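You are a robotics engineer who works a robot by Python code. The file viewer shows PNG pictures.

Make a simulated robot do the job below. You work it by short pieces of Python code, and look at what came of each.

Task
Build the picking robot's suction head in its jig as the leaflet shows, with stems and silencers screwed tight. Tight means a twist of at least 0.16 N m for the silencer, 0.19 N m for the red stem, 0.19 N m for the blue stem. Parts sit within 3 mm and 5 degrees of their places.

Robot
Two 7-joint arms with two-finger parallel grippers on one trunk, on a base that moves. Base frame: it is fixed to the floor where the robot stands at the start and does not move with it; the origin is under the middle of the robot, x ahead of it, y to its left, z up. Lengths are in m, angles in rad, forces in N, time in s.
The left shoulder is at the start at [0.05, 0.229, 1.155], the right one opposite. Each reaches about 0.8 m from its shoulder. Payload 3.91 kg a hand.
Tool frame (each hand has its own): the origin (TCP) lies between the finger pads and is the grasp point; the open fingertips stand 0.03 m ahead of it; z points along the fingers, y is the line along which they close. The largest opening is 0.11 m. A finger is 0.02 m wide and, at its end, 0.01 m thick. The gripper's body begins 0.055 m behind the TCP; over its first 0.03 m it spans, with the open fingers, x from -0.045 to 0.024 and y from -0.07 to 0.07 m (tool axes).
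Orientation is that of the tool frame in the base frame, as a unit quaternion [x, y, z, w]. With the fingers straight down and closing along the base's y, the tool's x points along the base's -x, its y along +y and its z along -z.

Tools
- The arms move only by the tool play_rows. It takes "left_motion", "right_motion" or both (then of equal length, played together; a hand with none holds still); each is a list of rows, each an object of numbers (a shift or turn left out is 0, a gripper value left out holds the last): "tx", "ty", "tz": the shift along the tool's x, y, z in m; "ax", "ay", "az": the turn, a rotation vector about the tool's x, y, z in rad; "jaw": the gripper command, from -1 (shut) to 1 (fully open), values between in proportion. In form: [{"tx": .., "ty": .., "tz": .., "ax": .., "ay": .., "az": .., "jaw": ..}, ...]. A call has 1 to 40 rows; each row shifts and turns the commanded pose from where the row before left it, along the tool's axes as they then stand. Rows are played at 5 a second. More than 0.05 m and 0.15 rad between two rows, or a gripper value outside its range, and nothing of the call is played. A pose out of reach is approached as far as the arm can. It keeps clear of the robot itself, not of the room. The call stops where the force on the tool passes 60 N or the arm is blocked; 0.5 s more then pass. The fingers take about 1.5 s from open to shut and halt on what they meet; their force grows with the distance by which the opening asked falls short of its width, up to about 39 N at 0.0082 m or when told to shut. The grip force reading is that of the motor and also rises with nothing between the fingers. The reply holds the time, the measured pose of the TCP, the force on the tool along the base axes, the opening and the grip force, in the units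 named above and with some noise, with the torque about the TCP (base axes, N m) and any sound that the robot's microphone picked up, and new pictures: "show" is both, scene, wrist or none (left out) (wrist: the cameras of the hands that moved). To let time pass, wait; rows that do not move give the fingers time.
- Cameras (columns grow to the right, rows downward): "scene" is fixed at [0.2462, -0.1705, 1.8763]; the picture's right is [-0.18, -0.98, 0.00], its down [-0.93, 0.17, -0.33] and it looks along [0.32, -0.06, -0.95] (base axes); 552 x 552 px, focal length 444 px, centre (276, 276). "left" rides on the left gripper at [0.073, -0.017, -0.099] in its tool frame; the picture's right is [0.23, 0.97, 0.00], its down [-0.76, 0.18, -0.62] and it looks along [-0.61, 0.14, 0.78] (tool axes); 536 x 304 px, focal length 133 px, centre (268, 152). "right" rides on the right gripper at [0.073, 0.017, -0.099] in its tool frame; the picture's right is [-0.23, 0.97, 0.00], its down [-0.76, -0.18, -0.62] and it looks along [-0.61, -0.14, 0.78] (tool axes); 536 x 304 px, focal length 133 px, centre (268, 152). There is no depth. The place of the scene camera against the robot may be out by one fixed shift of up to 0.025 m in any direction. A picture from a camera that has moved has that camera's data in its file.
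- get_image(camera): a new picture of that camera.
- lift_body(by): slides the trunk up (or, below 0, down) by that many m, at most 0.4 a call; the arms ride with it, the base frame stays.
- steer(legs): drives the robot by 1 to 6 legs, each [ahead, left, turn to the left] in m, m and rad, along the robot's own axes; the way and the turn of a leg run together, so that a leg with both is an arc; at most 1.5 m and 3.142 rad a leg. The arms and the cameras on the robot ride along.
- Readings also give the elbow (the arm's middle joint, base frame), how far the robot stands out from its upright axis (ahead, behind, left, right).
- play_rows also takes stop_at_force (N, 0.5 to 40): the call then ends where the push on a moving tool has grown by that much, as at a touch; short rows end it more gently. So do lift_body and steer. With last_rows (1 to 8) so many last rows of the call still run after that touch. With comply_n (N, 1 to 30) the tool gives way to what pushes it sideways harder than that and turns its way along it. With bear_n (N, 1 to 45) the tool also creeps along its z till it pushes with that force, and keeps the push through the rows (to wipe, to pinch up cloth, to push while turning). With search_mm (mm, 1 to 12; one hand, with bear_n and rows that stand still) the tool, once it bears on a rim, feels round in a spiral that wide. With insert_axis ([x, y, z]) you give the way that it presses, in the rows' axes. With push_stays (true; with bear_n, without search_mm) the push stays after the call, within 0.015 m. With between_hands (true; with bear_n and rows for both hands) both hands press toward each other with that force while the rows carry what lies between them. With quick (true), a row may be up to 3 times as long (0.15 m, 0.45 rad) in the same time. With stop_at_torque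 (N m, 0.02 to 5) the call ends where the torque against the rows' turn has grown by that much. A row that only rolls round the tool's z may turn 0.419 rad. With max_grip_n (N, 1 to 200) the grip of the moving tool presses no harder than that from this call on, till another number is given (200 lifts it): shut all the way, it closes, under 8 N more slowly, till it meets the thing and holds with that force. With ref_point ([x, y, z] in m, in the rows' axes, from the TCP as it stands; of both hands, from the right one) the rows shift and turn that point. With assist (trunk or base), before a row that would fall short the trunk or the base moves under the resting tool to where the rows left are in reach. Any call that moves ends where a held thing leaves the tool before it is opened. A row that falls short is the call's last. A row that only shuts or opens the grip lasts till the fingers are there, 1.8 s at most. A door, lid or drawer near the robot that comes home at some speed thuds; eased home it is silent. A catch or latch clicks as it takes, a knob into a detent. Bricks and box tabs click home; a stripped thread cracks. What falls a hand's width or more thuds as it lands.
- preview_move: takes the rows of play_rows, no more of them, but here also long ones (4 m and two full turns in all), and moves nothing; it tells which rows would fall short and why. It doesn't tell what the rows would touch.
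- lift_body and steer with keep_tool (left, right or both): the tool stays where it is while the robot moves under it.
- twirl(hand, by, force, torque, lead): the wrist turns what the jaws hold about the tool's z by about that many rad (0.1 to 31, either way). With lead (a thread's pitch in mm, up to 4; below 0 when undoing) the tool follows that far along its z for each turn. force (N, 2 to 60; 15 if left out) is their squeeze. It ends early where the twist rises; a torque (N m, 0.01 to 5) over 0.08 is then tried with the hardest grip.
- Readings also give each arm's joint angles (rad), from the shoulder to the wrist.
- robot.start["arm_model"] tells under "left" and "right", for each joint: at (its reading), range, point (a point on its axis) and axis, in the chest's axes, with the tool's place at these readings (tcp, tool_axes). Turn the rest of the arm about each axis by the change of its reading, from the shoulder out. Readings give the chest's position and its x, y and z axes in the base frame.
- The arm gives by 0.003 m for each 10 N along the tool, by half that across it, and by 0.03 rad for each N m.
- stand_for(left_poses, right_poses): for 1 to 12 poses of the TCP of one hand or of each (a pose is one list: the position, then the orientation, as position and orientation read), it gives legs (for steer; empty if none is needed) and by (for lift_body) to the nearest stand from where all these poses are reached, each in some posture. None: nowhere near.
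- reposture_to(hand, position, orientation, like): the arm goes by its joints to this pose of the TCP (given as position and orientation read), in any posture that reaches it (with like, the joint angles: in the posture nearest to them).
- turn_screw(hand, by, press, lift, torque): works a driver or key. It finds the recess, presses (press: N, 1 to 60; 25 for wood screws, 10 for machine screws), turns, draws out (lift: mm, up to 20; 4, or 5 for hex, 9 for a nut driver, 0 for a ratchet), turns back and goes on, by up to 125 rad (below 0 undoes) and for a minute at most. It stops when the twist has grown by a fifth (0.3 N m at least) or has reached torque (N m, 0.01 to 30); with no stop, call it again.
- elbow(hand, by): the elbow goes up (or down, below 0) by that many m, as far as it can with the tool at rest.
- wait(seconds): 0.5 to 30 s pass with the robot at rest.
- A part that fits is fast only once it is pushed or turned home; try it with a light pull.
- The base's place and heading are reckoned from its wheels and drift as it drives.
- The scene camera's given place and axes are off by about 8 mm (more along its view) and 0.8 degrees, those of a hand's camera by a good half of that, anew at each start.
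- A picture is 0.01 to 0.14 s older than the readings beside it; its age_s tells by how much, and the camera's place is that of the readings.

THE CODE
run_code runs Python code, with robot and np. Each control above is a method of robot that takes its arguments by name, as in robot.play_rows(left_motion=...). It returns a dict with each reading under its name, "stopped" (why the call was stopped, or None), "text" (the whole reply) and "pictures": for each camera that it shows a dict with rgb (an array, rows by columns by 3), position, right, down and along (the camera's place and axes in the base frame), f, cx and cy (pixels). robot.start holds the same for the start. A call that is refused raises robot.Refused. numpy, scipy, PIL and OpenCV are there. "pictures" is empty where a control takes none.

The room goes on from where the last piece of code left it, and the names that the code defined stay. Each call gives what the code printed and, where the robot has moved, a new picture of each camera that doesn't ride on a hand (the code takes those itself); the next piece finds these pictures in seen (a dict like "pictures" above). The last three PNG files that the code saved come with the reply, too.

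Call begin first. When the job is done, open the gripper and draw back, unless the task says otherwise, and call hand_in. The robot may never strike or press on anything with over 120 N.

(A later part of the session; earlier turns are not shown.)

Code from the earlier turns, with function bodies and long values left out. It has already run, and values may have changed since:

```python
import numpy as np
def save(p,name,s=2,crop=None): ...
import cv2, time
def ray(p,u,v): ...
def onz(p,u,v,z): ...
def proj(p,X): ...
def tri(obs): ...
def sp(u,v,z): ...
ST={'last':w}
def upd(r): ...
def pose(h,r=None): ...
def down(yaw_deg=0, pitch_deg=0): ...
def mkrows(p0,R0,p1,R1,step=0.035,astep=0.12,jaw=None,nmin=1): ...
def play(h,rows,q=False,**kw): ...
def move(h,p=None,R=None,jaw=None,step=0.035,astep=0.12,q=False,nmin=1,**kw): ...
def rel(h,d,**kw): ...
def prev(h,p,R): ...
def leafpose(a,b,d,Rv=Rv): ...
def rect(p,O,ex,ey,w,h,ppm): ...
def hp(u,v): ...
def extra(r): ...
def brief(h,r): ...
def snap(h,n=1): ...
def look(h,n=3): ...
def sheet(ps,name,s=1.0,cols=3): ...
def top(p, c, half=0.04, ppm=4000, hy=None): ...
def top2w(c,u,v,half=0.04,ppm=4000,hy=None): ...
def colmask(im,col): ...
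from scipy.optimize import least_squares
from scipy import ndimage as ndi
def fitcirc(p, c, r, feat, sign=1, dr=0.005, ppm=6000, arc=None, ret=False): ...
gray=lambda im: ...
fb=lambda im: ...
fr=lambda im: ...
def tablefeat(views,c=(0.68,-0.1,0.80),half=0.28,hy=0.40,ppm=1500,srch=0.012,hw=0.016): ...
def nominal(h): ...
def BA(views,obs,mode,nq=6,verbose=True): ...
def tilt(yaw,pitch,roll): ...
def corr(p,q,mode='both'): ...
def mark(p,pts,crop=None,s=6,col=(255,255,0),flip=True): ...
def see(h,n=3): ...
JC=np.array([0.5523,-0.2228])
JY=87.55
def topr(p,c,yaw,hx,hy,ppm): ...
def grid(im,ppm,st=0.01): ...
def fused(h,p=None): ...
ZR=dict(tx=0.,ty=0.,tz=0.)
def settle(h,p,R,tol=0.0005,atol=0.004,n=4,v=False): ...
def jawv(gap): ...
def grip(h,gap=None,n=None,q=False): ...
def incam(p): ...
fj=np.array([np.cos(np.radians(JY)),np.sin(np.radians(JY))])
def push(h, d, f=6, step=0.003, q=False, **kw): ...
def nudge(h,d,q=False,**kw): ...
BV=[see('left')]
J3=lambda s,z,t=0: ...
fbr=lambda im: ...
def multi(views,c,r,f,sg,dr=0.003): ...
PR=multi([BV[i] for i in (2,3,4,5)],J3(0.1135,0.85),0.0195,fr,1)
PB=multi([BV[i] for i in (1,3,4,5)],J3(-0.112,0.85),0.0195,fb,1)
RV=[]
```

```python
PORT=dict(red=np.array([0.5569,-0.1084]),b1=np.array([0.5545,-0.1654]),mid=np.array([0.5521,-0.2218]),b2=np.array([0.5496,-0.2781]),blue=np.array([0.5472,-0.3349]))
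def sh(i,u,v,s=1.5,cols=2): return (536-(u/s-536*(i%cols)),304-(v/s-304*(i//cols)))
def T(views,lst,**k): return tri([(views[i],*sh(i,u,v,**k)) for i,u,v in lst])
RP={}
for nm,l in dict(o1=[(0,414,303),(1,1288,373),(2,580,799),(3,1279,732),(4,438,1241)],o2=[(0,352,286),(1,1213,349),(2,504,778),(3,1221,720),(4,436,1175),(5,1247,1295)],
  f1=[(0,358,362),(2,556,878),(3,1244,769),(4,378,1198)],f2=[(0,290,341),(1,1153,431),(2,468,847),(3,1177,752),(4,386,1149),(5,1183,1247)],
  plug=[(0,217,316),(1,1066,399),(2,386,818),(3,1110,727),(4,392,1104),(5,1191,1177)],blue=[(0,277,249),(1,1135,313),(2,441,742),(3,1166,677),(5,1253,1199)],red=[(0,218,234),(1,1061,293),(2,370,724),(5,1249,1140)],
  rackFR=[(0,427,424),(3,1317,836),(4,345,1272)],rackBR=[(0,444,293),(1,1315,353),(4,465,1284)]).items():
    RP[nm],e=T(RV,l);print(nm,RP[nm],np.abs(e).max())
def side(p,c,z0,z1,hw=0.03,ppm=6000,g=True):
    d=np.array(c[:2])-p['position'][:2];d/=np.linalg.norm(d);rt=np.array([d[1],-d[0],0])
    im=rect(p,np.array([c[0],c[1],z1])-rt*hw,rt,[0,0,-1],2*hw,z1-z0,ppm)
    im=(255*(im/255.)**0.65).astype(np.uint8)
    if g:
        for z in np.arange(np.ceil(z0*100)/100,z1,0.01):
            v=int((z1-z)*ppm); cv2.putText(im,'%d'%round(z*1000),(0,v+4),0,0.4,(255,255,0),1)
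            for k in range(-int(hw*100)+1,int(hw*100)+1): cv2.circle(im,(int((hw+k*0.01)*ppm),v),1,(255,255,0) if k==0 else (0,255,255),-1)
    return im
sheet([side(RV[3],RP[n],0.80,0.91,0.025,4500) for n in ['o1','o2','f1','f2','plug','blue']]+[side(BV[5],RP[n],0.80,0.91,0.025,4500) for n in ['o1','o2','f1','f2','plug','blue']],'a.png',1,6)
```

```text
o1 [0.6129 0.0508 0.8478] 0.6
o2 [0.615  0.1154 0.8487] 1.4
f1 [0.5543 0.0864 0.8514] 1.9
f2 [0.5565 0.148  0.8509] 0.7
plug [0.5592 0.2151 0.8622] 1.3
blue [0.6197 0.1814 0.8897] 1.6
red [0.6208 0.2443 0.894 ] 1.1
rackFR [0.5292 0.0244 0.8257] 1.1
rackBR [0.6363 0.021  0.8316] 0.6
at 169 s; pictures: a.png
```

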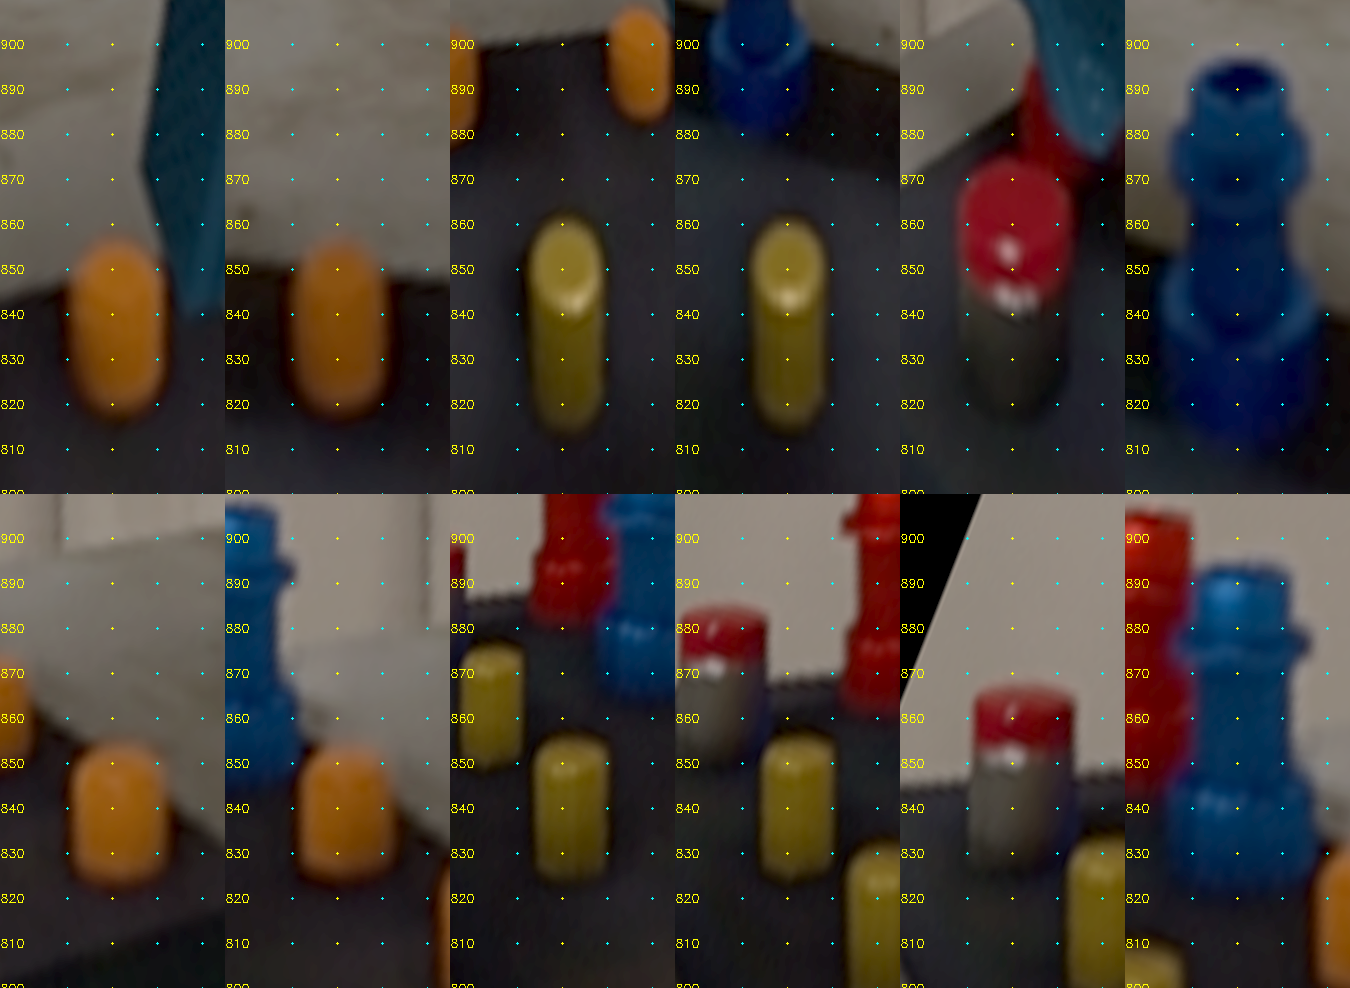

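```python
from skimage import measure
```

```text
Traceback (most recent call last):
  File "code30", line 2, in <module>
    from skimage import measure
ModuleNotFoundError: No module named 'skimage'
at 169 s; pictures: none, as the robot has not moved
```

```python
TH=np.linspace(0,2*np.pi,48,endpoint=False)
def projN(p,Xs):
    d=np.asarray(Xs)-p['position'];z=d@p['along']
    return np.c_[p['cx']+p['f']*(d@p['right'])/z,p['cy']+p['f']*(d@p['down'])/z]
def hull(p,xy,prof):
    P=np.vstack([projN(p,np.c_[xy[0]+r*np.cos(TH),xy[1]+r*np.sin(TH),np.full(48,z)]) for r,z in prof])
    return cv2.convexHull(P.astype(np.float32))[:,0,:]
def lin(im,w): return im.astype(float)@np.array(w,float)
def contour(p,xy,prof,w,s=6,m=6):
    H=hull(p,xy,prof);u0,v0=np.floor(H.min(0)-m).astype(int).clip(0);u1,v1=np.ceil(H.max(0)+m).astype(int)
    F=lin(p['rgb'][v0:v1,u0:u1],w);F=cv2.resize(F,None,fx=s,fy=s,interpolation=cv2.INTER_CUBIC)
    M=np.zeros(F.shape,np.uint8);cv2.fillConvexPoly(M,((H-[u0,v0])*s).astype(np.int32),1)
    lvl=(np.median(F[M>0])+np.median(F[M==0]))/2
    lab,n=ndi.label(F>lvl);k=np.bincount(lab[M>0],minlength=2)[1:].argmax()+1
    c=max(cv2.findContours(ndi.binary_fill_holes(lab==k).astype(np.uint8),cv2.RETR_EXTERNAL,cv2.CHAIN_APPROX_NONE)[0],key=len)[:,0,:]
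    c=c[np.linspace(0,len(c)-1,60).astype(int)]
    return (c+0.5)/s+[u0,v0]
def sdist(H,P):
    E=np.roll(H,-1,0)-H;N=np.c_[E[:,1],-E[:,0]];L=np.linalg.norm(N,axis=1);k=L>1e-6;N=N[k]/L[k,None];H=H[k]
    if ((H.mean(0)-H)*N).sum()>0:N=-N
    return (P@N.T-(H*N).sum(1)).max(1)
def fitcyl(views,xy,r,z0,z1,w,fixz=False):
    cs=[contour(p,xy,[(r,z0),(r,z1)],w) for p in views]
    def res(q):
        x=q/1000
        return np.r_[np.concatenate([sdist(hull(p,x[:2],[(x[2],x[3]),(x[2],x[4])]).astype(float),c) for p,c in zip(views,cs)]),(q[3:]-[z0*1000,z1*1000])*(20 if fixz else 0.2)]
    s=least_squares(res,np.array([xy[0],xy[1],r,z0,z1])*1000,loss='soft_l1',f_scale=0.4,diff_step=None,jac=lambda q:np.array([(res(q+d)-res(q-d))/0.2 for d in np.eye(5)*0.1]).T)
    return s.x/1000,round(float(np.median(np.abs(s.fun))),2)
WO=[1,0,-1];WY=[.5,.5,-1];WR=[1,-1,0];WB=[-1,0,1];WG=[-1,1,0]
for nm,vs,r_,z1,w_ in [('o1',[0,1,2,3,4],0.009,0.849,WO),('o2',[0,1,2,3,4,5],0.009,0.849,WO),('f1',[0,2,3,4],0.0075,0.851,WY),('f2',[0,1,2,3,4,5],0.0075,0.851,WY)]:
    f_,e=fitcyl([RV[i] for i in vs],RP[nm][:2],r_,0.828,z1,w_);print(nm,f_,e);RP[nm]=np.array([f_[0],f_[1],f_[4]])
f_,e=fitcyl([RV[i] for i in (0,1,2,5)],RP['plug'][:2],0.011,0.854,0.863,WR);print(f_,e);RP['plug']=np.array([f_[0],f_[1],f_[4]])
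```

```text
o1 [0.6131 0.05   0.0095 0.8315 0.8486] 0.29
o2 [0.6153 0.1148 0.0094 0.8316 0.8491] 0.3
f1 [0.5543 0.0858 0.0075 0.8322 0.8522] 0.33
f2 [0.5567 0.1476 0.0072 0.8302 0.8528] 0.34
[0.5599 0.2148 0.0117 0.8571 0.8642] 0.34
at 169 s; pictures: none, as the robot has not moved
```

```python
R0_=down(0)
def goto(h,p,R,step=0.03,tol=0.0008,n=2,**kw):
    r=move(h,p,R,step=step,q=True,**kw)
    if r['stopped'] or extra(r): brief(h,r); return r
    settle(h,p,R,tol=tol,atol=0.008,n=n); return ST['last']
r=move('left',[0.60,0.08,0.97],R0_,jaw=jawv(0.042))
goto('left',[*RP['o1'][:2],0.895],R0_)
A=see('left')
print(fitcyl([A],RP['o1'][:2],0.0095,0.8315,0.849,WO,True))
goto('left',[*RP['o1'][:2],0.865],R0_,step=0.008,stop_at_force=4)
B=see('left'); print(fused('left')[0])
def zoom(p,c,hw=45,s=7,pts=[]):
    u,v=proj(p,c); return mark(p,pts,(round(u)-hw,round(v)-hw,round(u)+hw,round(v)+hw),s)
def ring(xy,r,z,n=12): return [[xy[0]+r*np.cos(t),xy[1]+r*np.sin(t),z] for t in np.linspace(0,2*np.pi,n,endpoint=False)]
sheet([zoom(p,RP['o1'],pts=ring(RP['o1'],0.0095,0.8315)+ring(RP['o1'],0.007,0.849)) for p in (A,B)],'a.png',1,2)
```

```text
left p [0.6015 0.0778 0.9722] z [ 0.     0.006 -1.   ] yaw 0.0 F [0.0, 0.1, -0.4] T [0.04, 0.02, 0.0] gap 0.0421 gf 0.2 j7 -2.334 stop None []
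left settled err mm [-0.   0.1  0.7] mrad [-4.5 -3.5 -2.2] it 0
(array([0.6133, 0.05  , 0.0094, 0.8315, 0.849 ]), 0.1)
left settled err mm [0.4 0.8 0.3] mrad [ 5.2 -0.5 -1.5] it 1
[0.6127 0.0492 0.8647]
at 176 s; pictures: scene, a.png
```

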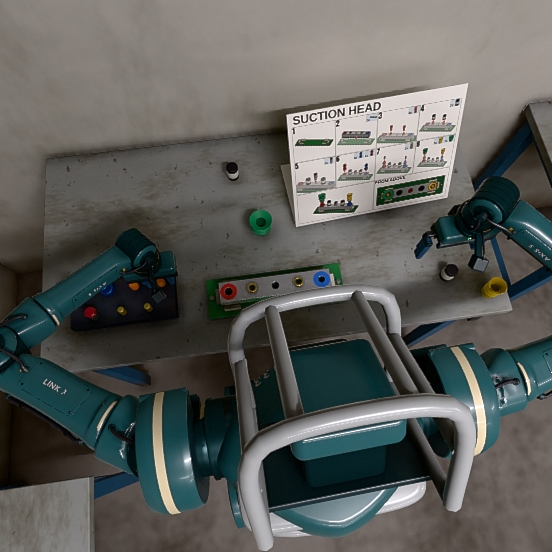

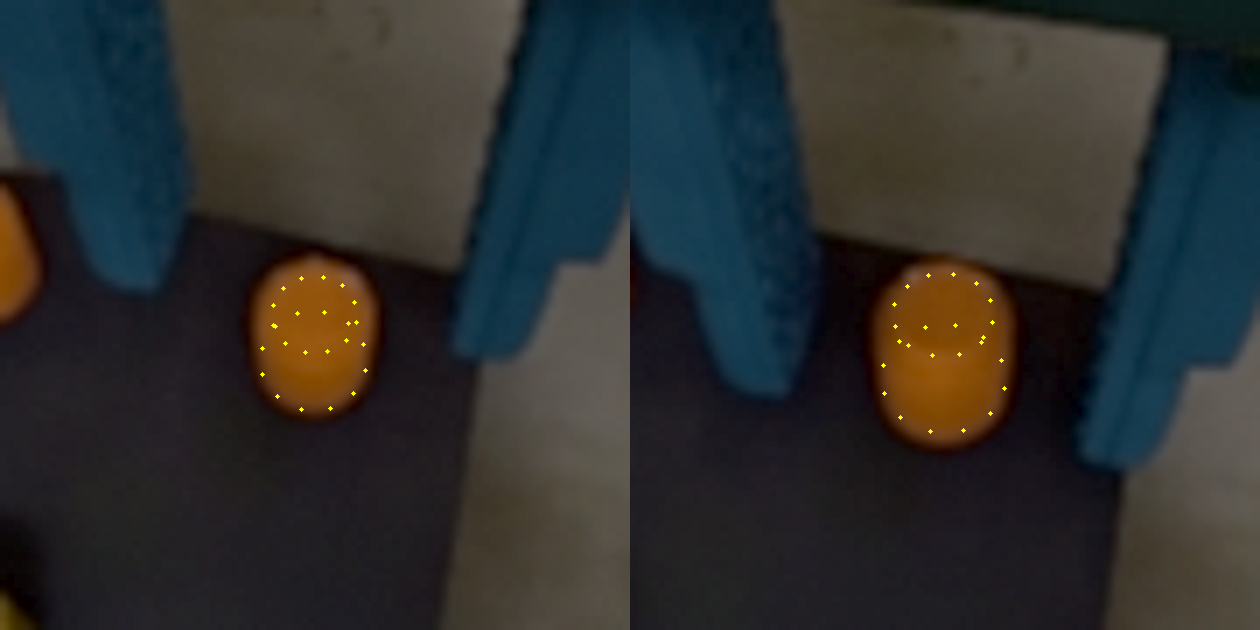

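```python
r=grip('left',None,25)
B=see('left');print(fitcyl([incam(B)],[0,0],0.0095,-0.0332,-0.0157,WO,True) if 0 else '')
r=push('left',[0,0,0.045],15,step=0.005)
r=rel('left',[0,0,0.03])
C=see('left')
Ci=incam(C)
sheet([zoom(incam(p),[0,0,-0.03],35,9) for p in (B,C)],'a.png',1,2)
sheet([side(Ci,[0,0],-0.075,0.0,0.025,8000)],'b.png',1,1)
```

```text
left p [0.613  0.0489 0.8649] z [ 0.     0.006 -1.   ] yaw -0.1 F [0.18, -0.15, 0.16] T [-0.03, -0.02, 0.04] gap 0.0176 gf 22.6 j7 -2.251 stop None []

left p [0.6127 0.0498 0.9092] z [ 0.     0.006 -1.   ] yaw -0.1 F [-0.7, 0.2, -0.3] T [-0.01, 0.0, 0.01] gap 0.0176 gf 22.5 j7 -2.26 stop None []
left p [0.6134 0.0493 0.9408] z [ 0.     0.006 -1.   ] yaw -0.1 F [-0.4, -0.4, -0.2] T [0.01, 0.0, 0.0] gap 0.0176 gf 22.4 j7 -2.265 stop None []
at 182 s; pictures: scene, a.png, b.png
```

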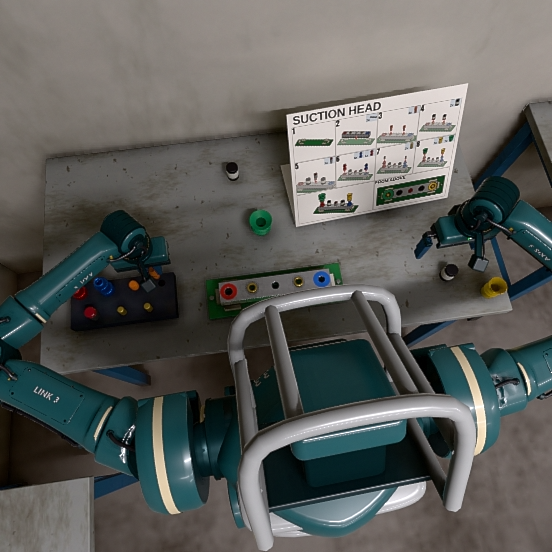

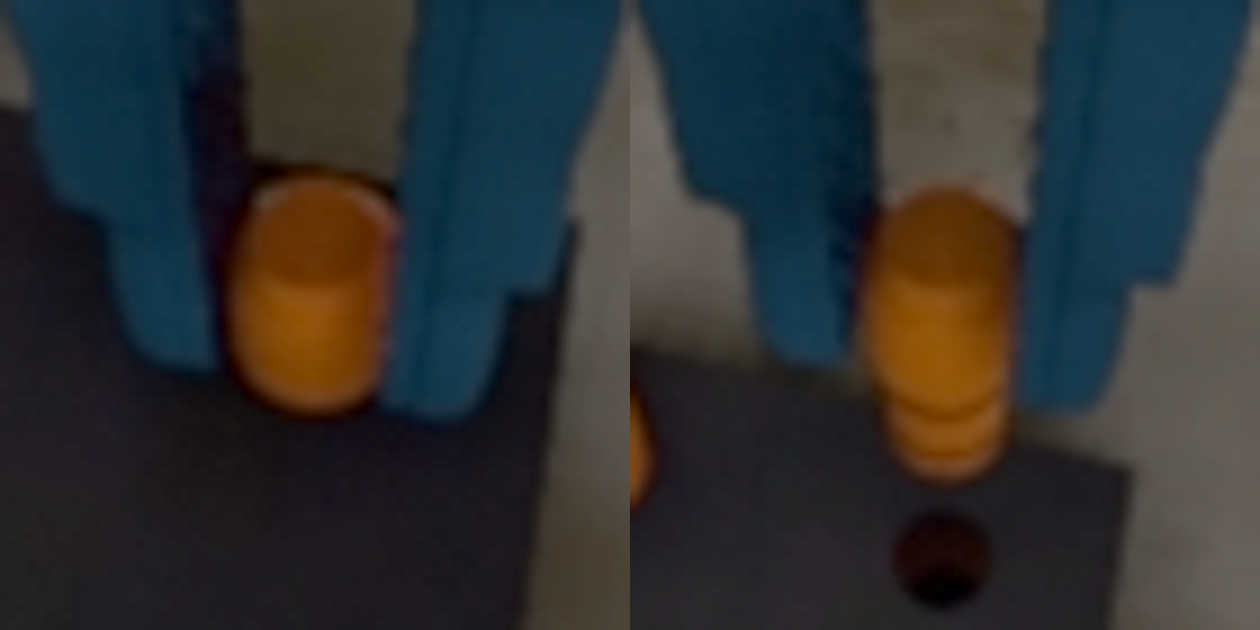

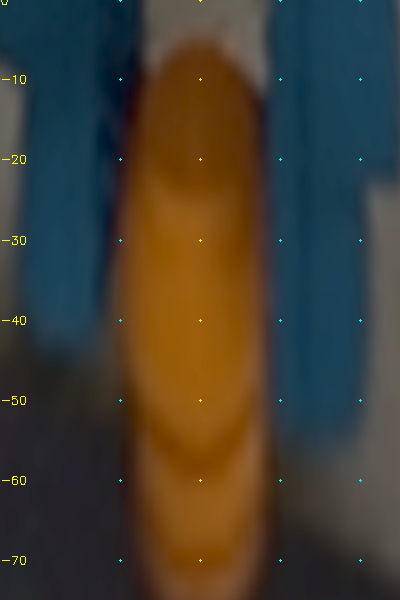

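```python
r=move('left',[0.60,0.02,0.97],R0_)
r=move('left',[*PORT['b1'],0.96],R0_)
A=see('left'); 
goto('left',[*(PORT['b1']-[0.0003,0]),0.930],R0_,step=0.01,tol=0.0006,n=3)
B=see('left'); t,Rm=fused('left');print(t,Rm.apply([0,0,1]),'tip',t+Rm.apply([0,0,0.064]))
sheet([zoom(p,[*PORT['b1'],0.87],35,9,ring(PORT['b1'],0.012,0.858)) for p in (A,B)],'a.png',1,2)
```

```text
left p [0.6001 0.02   0.9725] z [-0.002 -0.004 -1.   ] yaw -0.0 F [-0.7, -0.2, -0.4] T [0.0, 0.02, 0.0] gap 0.0176 gf 22.1 j7 -2.162 stop None []
left p [ 0.5565 -0.1658  0.9572] z [ 0.    -0.002 -1.   ] yaw 0.1 F [0.7, 0.5, 0.1] T [-0.01, -0.01, -0.01] gap 0.0176 gf 21.8 j7 -1.628 stop None []
left settled err mm [-0.2  1.  -0.2] mrad [-2.2 -4.4  1.8] it 3
[ 0.5543 -0.1662  0.9301] [-0.0043 -0.0022 -1.    ] tip [ 0.554  -0.1663  0.8661]
at 188 s; pictures: scene, a.png
```

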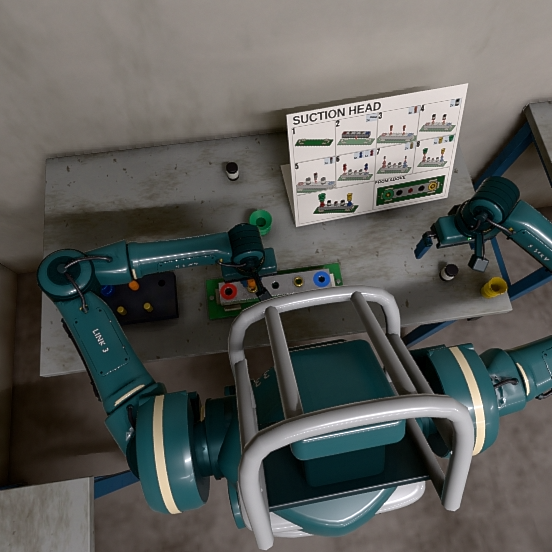

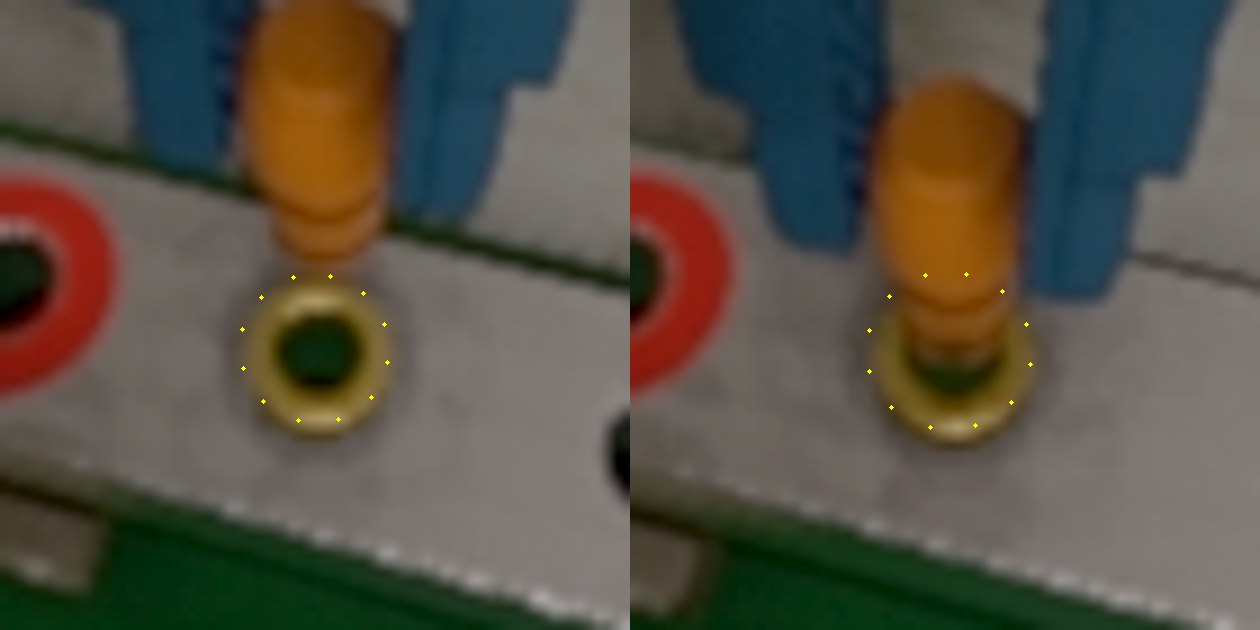

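```python
r=push('left',[0,0.0006,-0.039],5,step=0.002)
r=upd(robot.wait(seconds=0.6));brief('left',r)
B=see('left');sheet([zoom(B,[*PORT['b1'],0.87],35,9)],'a.png',1,1)
```

```text
left p [ 0.5536 -0.1658  0.902 ] z [ 0.    -0.002 -1.   ] yaw 0.0 F [-0.9, 0.4, -1.1] T [0.0, -0.01, -0.01] gap 0.0176 gf 22.6 j7 -1.609 stop stopped in row 17 (left hand): the force on the tool changed by as much as was asked; the commanded pose now lies on the row's line, as far along as the tool got ["stopped in row 17 (left hand): the force on the tool changed by as much as was asked; the commanded pose now lies on the row's line, as far along as the tool got"]
left p [ 0.5537 -0.1658  0.902 ] z [ 0.    -0.004 -1.   ] yaw 0.1 F [1.33, -0.29, -2.63] T [-0.07, -0.12, -0.03] gap 0.0176 gf 22.4 j7 -1.609 stop None []
at 194 s; pictures: scene, a.png
```

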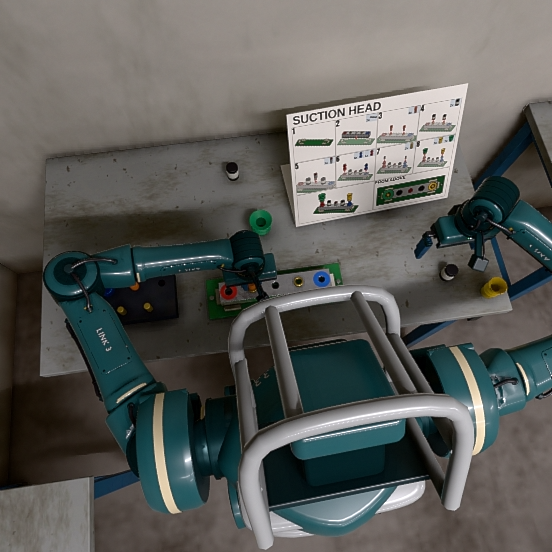

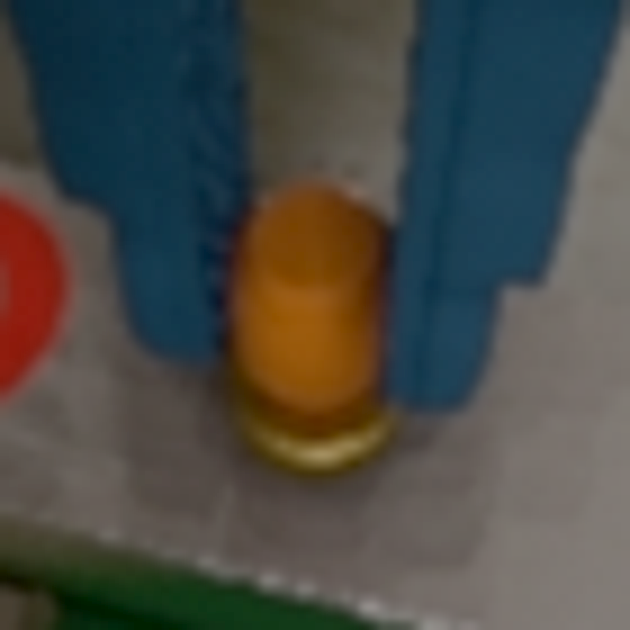

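```python
def bear(h,n,rows=8,**kw):
    return play(h,[dict(ZR) for i in range(rows)],bear_n=n,**kw)
r=bear('left',12); print(r['text'])
```

```text
left p [ 0.5543 -0.1674  0.8942] z [ 0.002 -0.002 -1.   ] yaw 0.0 F [1.56, 0.82, 7.83] T [0.06, -0.12, 0.01] gap 0.0176 gf 22.6 j7 -1.607 stop None []
clock: 195.7
left_position: [0.5543, -0.1674, 0.8942]
left_orientation: [0.0, 1.0, -0.001, 0.001]
left_ft_force: [0.8, 0.8, 7.3]
left_mean force: [1.56, 0.82, 7.83]
left_torque: [0.06, -0.12, 0.01]
left_finger_gap: 0.0176
left_finger_force: 22.6
left_joint angles: [1.566, 0.464, -1.803, 1.981, -1.67, 1.356, -1.607]
left_elbow: [0.5227, 0.1251, 1.149]
right_position: [0.5207, -0.5791, 1.0297]
right_orientation: [-0.001, 1.0, 0.0, 0.002]
right_ft_force: [0.0, -0.3, 0.1]
right_mean force: [0.0, 0.03, -0.06]
right_torque: [0.02, -0.01, 0.0]
right_finger_gap: 0.1102
right_finger_force: 0.0
right_joint angles: [1.726, 1.466, -1.506, 2.175, -1.433, 1.738, -2.429]
right_elbow: [0.2833, -0.7573, 1.1645]
left joints allow a turn about the tool's z of: [1.396, -4.712]
trunk travel left (down, up): [-0.376, 0.127]
robot x, y, heading: [0.1897, -0.2233, -0.001]
stands out: [0.414, 0.295, 0.412, 0.598]
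chest position: [0.1849, -0.2232, 1.1562]
chest axes: [[1.0, -0.0061, 0.0003], [0.0061, 1.0, 0.0], [-0.0003, 0.0, 1.0]]
at 196 s; pictures: scene
```

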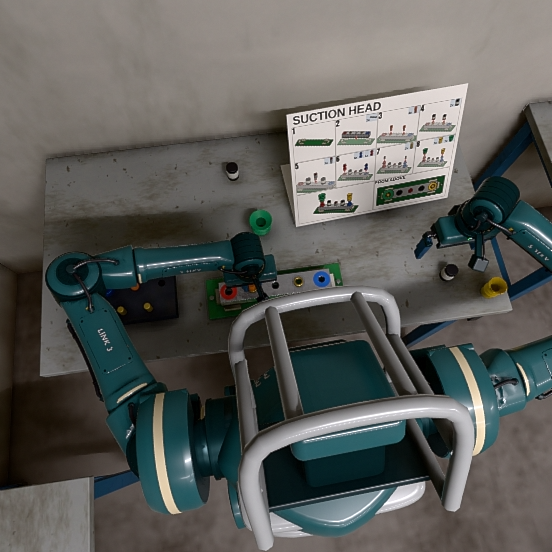

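```python
r=bear('left',20,10)
B=see('left');sheet([zoom(incam(p),[0,0,-0.03],35,9) for p in (C,B)],'a.png',1,2)
brief('left',ST['last'])
```

```text
left p [ 0.5534 -0.1666  0.8926] z [ 0.002 -0.002 -1.   ] yaw 0.1 F [0.94, 2.91, 18.39] T [0.12, -0.02, 0.03] gap 0.0176 gf 22.3 j7 -1.609 stop None ['heard: snap']
left p [ 0.5534 -0.1666  0.8926] z [ 0.002 -0.002 -1.   ] yaw 0.1 F [0.75, 3.19, 20.53] T [0.11, -0.04, 0.02] gap 0.0176 gf 22.0 j7 -1.609 stop None []
at 198 s; pictures: scene, a.png
```

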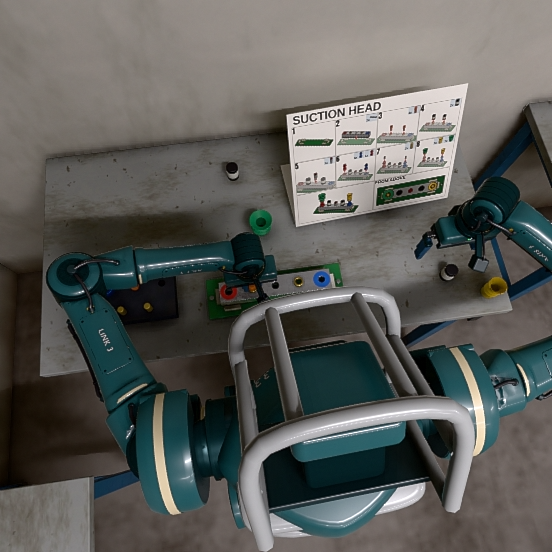

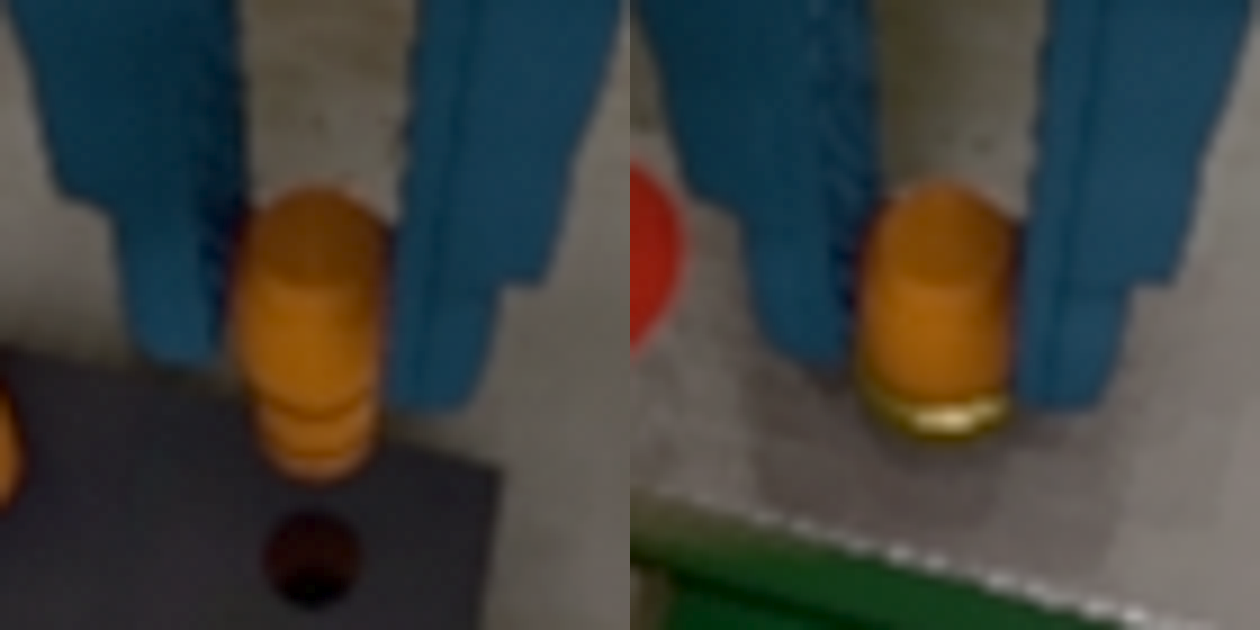

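```python
def unload(h,target=0.0,n=5):
    for i in range(n):
        r=upd(robot.wait(seconds=0.5)); F=r[h+'_mean force'][2]
        if abs(F-target)<1.2: break
        nudge(h,[0,0,np.clip((F-target)*0.0003,-0.004,0.006)],q=True)
    brief(h,ST['last'])
unload('left',-3)
unload('left',0)
r=grip('left',0.034)
r=rel('left',[0,0,0.07],step=0.015)
r=move('left',[0.60,0.06,0.97],R0_,jaw=jawv(0.040))
r=move('left',[*RP['o2'][:2],0.95],R0_)
goto('left',[*RP['o2'][:2],0.895],R0_)
A=see('left')
print(fitcyl([A],RP['o2'][:2],0.0095,0.8315,0.849,WO,True))
goto('left',[*RP['o2'][:2],0.865],R0_,step=0.008,stop_at_force=4)
B=see('left'); print(fused('left')[0])
sheet([zoom(p,RP['o2'],pts=ring(RP['o2'],0.0095,0.8315)+ring(RP['o2'],0.007,0.849)) for p in (A,B)],'a.png',1,2)
```

```text
left p [ 0.5536 -0.1666  0.8927] z [-0.002 -0.004 -1.   ] yaw -0.0 F [3.17, -0.45, -2.2] T [-0.01, -0.14, 0.02] gap 0.0176 gf 22.6 j7 -1.607 stop None []
left p [ 0.5535 -0.1666  0.8927] z [-0.002 -0.004 -1.   ] yaw 0.1 F [2.89, -0.37, 0.43] T [-0.01, -0.11, 0.0] gap 0.0176 gf 22.5 j7 -1.609 stop None []
left p [ 0.5518 -0.1659  0.8924] z [-0.002 -0.004 -1.   ] yaw 0.1 F [0.43, 0.11, -0.01] T [0.02, 0.0, 0.03] gap 0.0338 gf 0.0 j7 -1.604 stop None []
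left p [ 0.5544 -0.1649  0.9614] z [-0.002 -0.004 -1.   ] yaw 0.1 F [0.9, 0.0, -0.6] T [-0.02, -0.03, -0.02] gap 0.0338 gf 0.1 j7 -1.618 stop None []
left p [0.5978 0.0587 0.9729] z [ 0.  0. -1.] yaw 0.0 F [-0.3, 0.0, 0.6] T [0.0, 0.01, 0.01] gap 0.0397 gf 0.0 j7 -2.274 stop None []
left p [0.6158 0.115  0.9509] z [ 0.     0.002 -1.   ] yaw 0.0 F [-0.1, 0.3, 0.5] T [-0.03, -0.02, -0.01] gap 0.0397 gf 0.0 j7 -2.464 stop None []
left settled err mm [-0.1 -0.6 -0.4] mrad [ 1.2 -0.5 -0.7] it 2
(array([0.615 , 0.115 , 0.0093, 0.8315, 0.849 ]), 0.12)
left settled err mm [-0.6 -0.7 -0.3] mrad [ 1.  -1.1 -0.3] it 1
[0.6159 0.1157 0.8654]
at 216 s; pictures: scene, a.png
```

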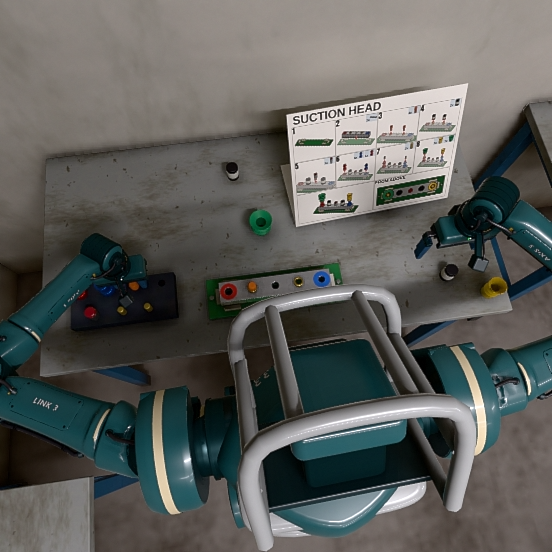

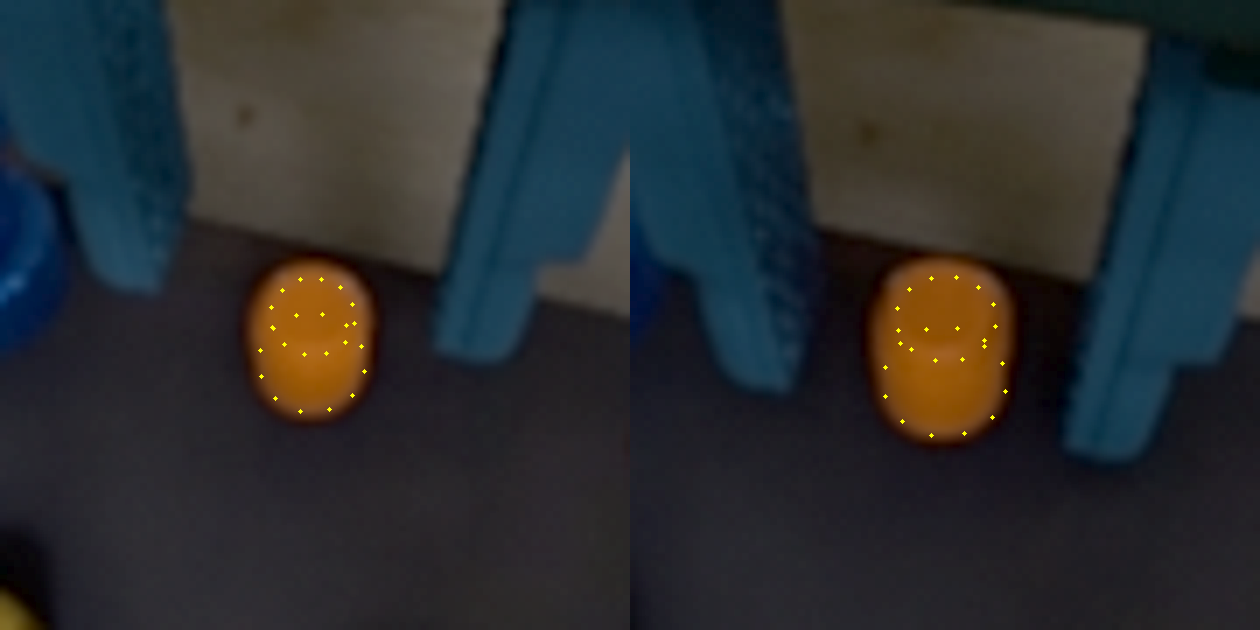

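```python
r=grip('left',None,25)
r=push('left',[0,0,0.045],15,step=0.005)
r=rel('left',[0,0,0.06])
C2=see('left')
r=move('left',[*PORT['b2'],0.97],R0_)
goto('left',[*(PORT['b2']-[0.0003,0]),0.930],R0_,step=0.01,tol=0.0006,n=3)
B=see('left'); t,Rm=fused('left');print(t,Rm.apply([0,0,1]),'tip',t+Rm.apply([0,0,0.064]))
sheet([zoom(incam(p),[0,0,-0.03],30,9,[[0,0,-0.014]]) for p in (C,C2)]+[zoom(B,[*PORT['b2'],0.87],30,9,ring(PORT['b2'],0.012,0.858))],'a.png',1,3)
```

```text
left p [0.6165 0.1163 0.8653] z [-0.002  0.002 -1.   ] yaw 0.0 F [0.0, -0.03, 0.09] T [0.01, 0.0, 0.0] gap 0.0175 gf 23.7 j7 -2.457 stop None []
left p [0.6165 0.1149 0.9106] z [-0.002  0.002 -1.   ] yaw 0.0 F [-1.7, -0.2, -0.3] T [-0.01, 0.0, -0.01] gap 0.0175 gf 23.1 j7 -2.461 stop None []
left p [0.6152 0.1144 0.9703] z [-0.002  0.002 -1.   ] yaw 0.0 F [-1.1, 0.3, 0.0] T [-0.04, 0.01, 0.02] gap 0.0175 gf 23.0 j7 -2.461 stop None []
left p [ 0.5515 -0.2788  0.9683] z [ 0.006  0.    -1.   ] yaw 0.1 F [-0.9, 0.2, -0.8] T [0.03, -0.01, -0.04] gap 0.0175 gf 23.4 j7 -1.515 stop None []
left settled err mm [ 0.2 -0.6  0. ] mrad [-0.3  2.  -6.6] it 2
[ 0.5491 -0.2776  0.9299] [ 0.0007 -0.0004 -1.    ] tip [ 0.5491 -0.2776  0.8659]
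at 227 s; pictures: scene, a.png
```

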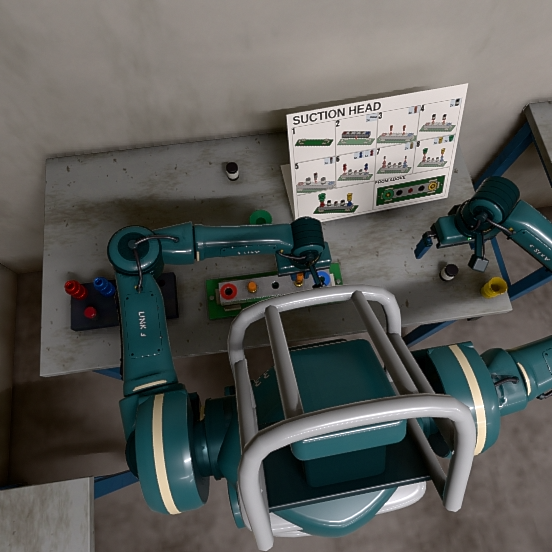

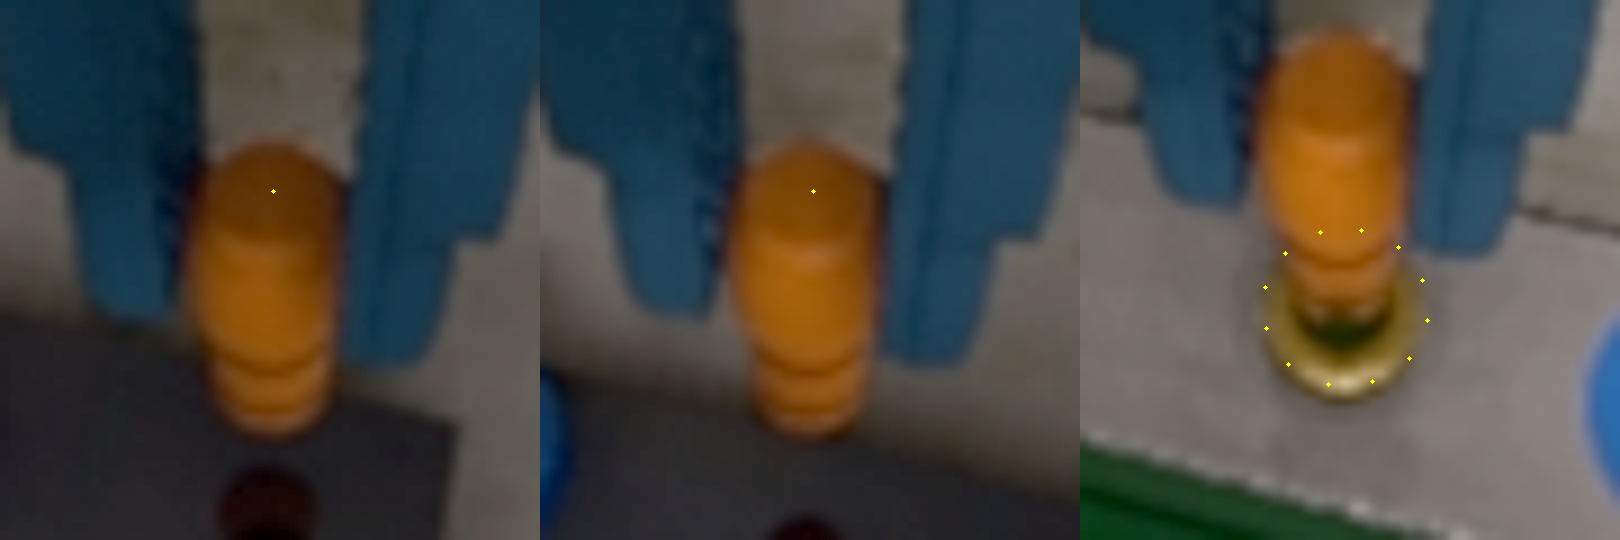

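```python
r=push('left',[0,0,-0.039],5,step=0.002)
if pose('left')[0][2]<0.91:
    r=bear('left',12); r=bear('left',20,10)
B=see('left');sheet([zoom(B,[*PORT['b2'],0.87],35,9)],'a.png',1,1)
```

```text
left p [ 0.5498 -0.2789  0.9031] z [ 0.002 -0.006 -1.   ] yaw -0.3 F [0.2, -0.5, -1.0] T [-0.05, -0.02, 0.0] gap 0.0175 gf 23.0 j7 -1.518 stop stopped in row 16 (left hand): the force on the tool changed by as much as was asked; the commanded pose now lies on the row's line, as far along as the tool got ["stopped in row 16 (left hand): the force on the tool changed by as much as was asked; the commanded pose now lies on the row's line, as far along as the tool got"]
left p [ 0.5492 -0.2785  0.8972] z [ 0.006 -0.    -1.   ] yaw -0.6 F [-0.86, -1.17, 8.16] T [-0.05, 0.02, -0.01] gap 0.0175 gf 23.1 j7 -1.518 stop None []
left p [ 0.5497 -0.2788  0.8933] z [ 0.01  -0.002 -1.   ] yaw -0.3 F [0.17, -0.34, 17.56] T [-0.01, 0.01, 0.03] gap 0.0175 gf 22.8 j7 -1.515 stop None ['heard: snap']
at 236 s; pictures: scene, a.png
```

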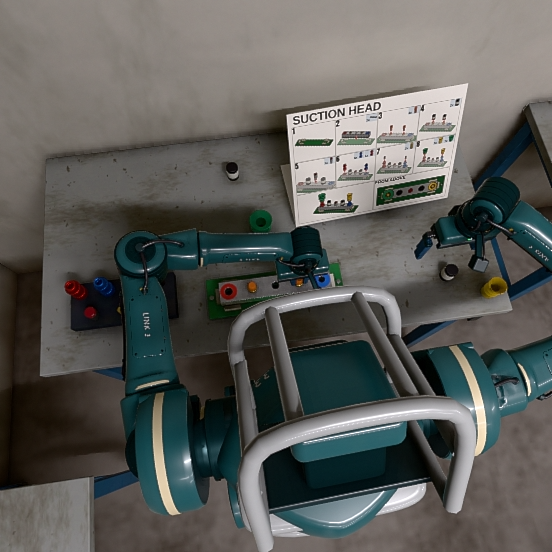

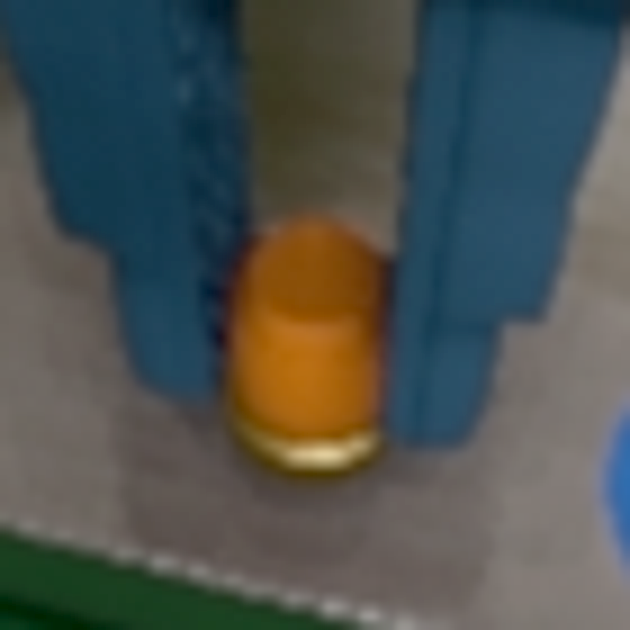

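```python
unload('left',0)
r=grip('left',0.034)
r=rel('left',[0,0,0.08],step=0.015)
r=move('left',[0.60,-0.19,0.97],R0_,jaw=1)
V1=[see('left')]
prev('left',[0.895,-0.168,0.85],R0_)
for x,y,z,yw,pt in [(0.72,-0.20,0.95,0,0),(0.80,-0.16,0.94,0,20),(0.88,-0.16,0.95,0,0),(0.86,-0.12,0.93,-20,10),(0.76,-0.13,0.95,-25,0)]:
    r=move('left',[x,y,z],down(yw,pt)); V1.append(see('left'))
sheet(V1,'a.png',1.5,2)
```

```text
left p [ 0.5498 -0.2788  0.8931] z [ 0.006 -0.002 -1.   ] yaw -0.3 F [1.59, -3.65, -0.38] T [-0.12, -0.12, 0.0] gap 0.0175 gf 23.4 j7 -1.513 stop None []
left p [ 0.5499 -0.2788  0.8931] z [ 0.006 -0.004 -1.   ] yaw -0.3 F [-0.41, -0.06, 0.12] T [-0.03, -0.03, 0.03] gap 0.0335 gf 0.0 j7 -1.515 stop None []
left p [ 0.5496 -0.2766  0.9723] z [ 0.006 -0.004 -1.   ] yaw -0.3 F [-0.3, -0.2, 0.3] T [-0.03, -0.04, -0.01] gap 0.0335 gf 0.1 j7 -1.517 stop None []
left p [ 0.5997 -0.1914  0.9694] z [-0.008  0.    -1.   ] yaw 0.0 F [-0.4, 1.0, 0.9] T [0.02, 0.0, -0.01] gap 0.1099 gf 0.0 j7 -1.735 stop None []
left hand would fall short: row 3, 4 (row 3: joint 4 at its end (1 is at the shoulder); short by 0.009 m and 0.0 rad; no clear posture reaches the last pose from here; it does with the base 0.2 m ahead and 0.0 to the left; with assist the robot looks for a place from which the rows are in reach)
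left p [ 0.7186 -0.1991  0.9505] z [-0.004  0.004 -1.   ] yaw 0.1 F [0.0, 0.1, -0.6] T [0.01, -0.03, 0.04] gap 0.1099 gf 0.1 j7 -2.126 stop None []
left p [ 0.7999 -0.1637  0.9399] z [ 0.344 -0.003 -0.939] yaw -0.2 F [-0.1, -0.1, 0.9] T [0.0, -0.07, 0.03] gap 0.1099 gf 0.1 j7 -2.14 stop None []
left p [ 0.8475 -0.161   0.9468] z [ 0.136 -0.    -0.991] yaw -0.1 F [-0.2, 0.1, -0.1] T [0.01, -0.01, 0.02] gap 0.1099 gf 0.1 j7 -2.721 stop None ['left hand out of reach, approached as far as the arm can: row 2 (row 2: the arm is stretched; short by 0.005 m and 0.017 rad)']
left p [ 0.8574 -0.1249  0.9337] z [ 0.16  -0.048 -0.986] yaw -17.1 F [-0.2, -0.3, -0.4] T [-0.02, 0.03, -0.02] gap 0.1099 gf 0.0 j7 -3.016 stop None ['left hand out of reach, approached as far as the arm can: row 3 (row 3: joint 7 at its end (1 is at the shoulder); short by 0.008 m and 0.052 rad)']
left p [ 0.7623 -0.1292  0.9502] z [ 0.002 -0.    -1.   ] yaw -25.0 F [-0.2, -0.3, 0.7] T [0.02, 0.01, 0.01] gap 0.1099 gf 0.0 j7 -2.768 stop None []
at 255 s; pictures: scene, a.png
```

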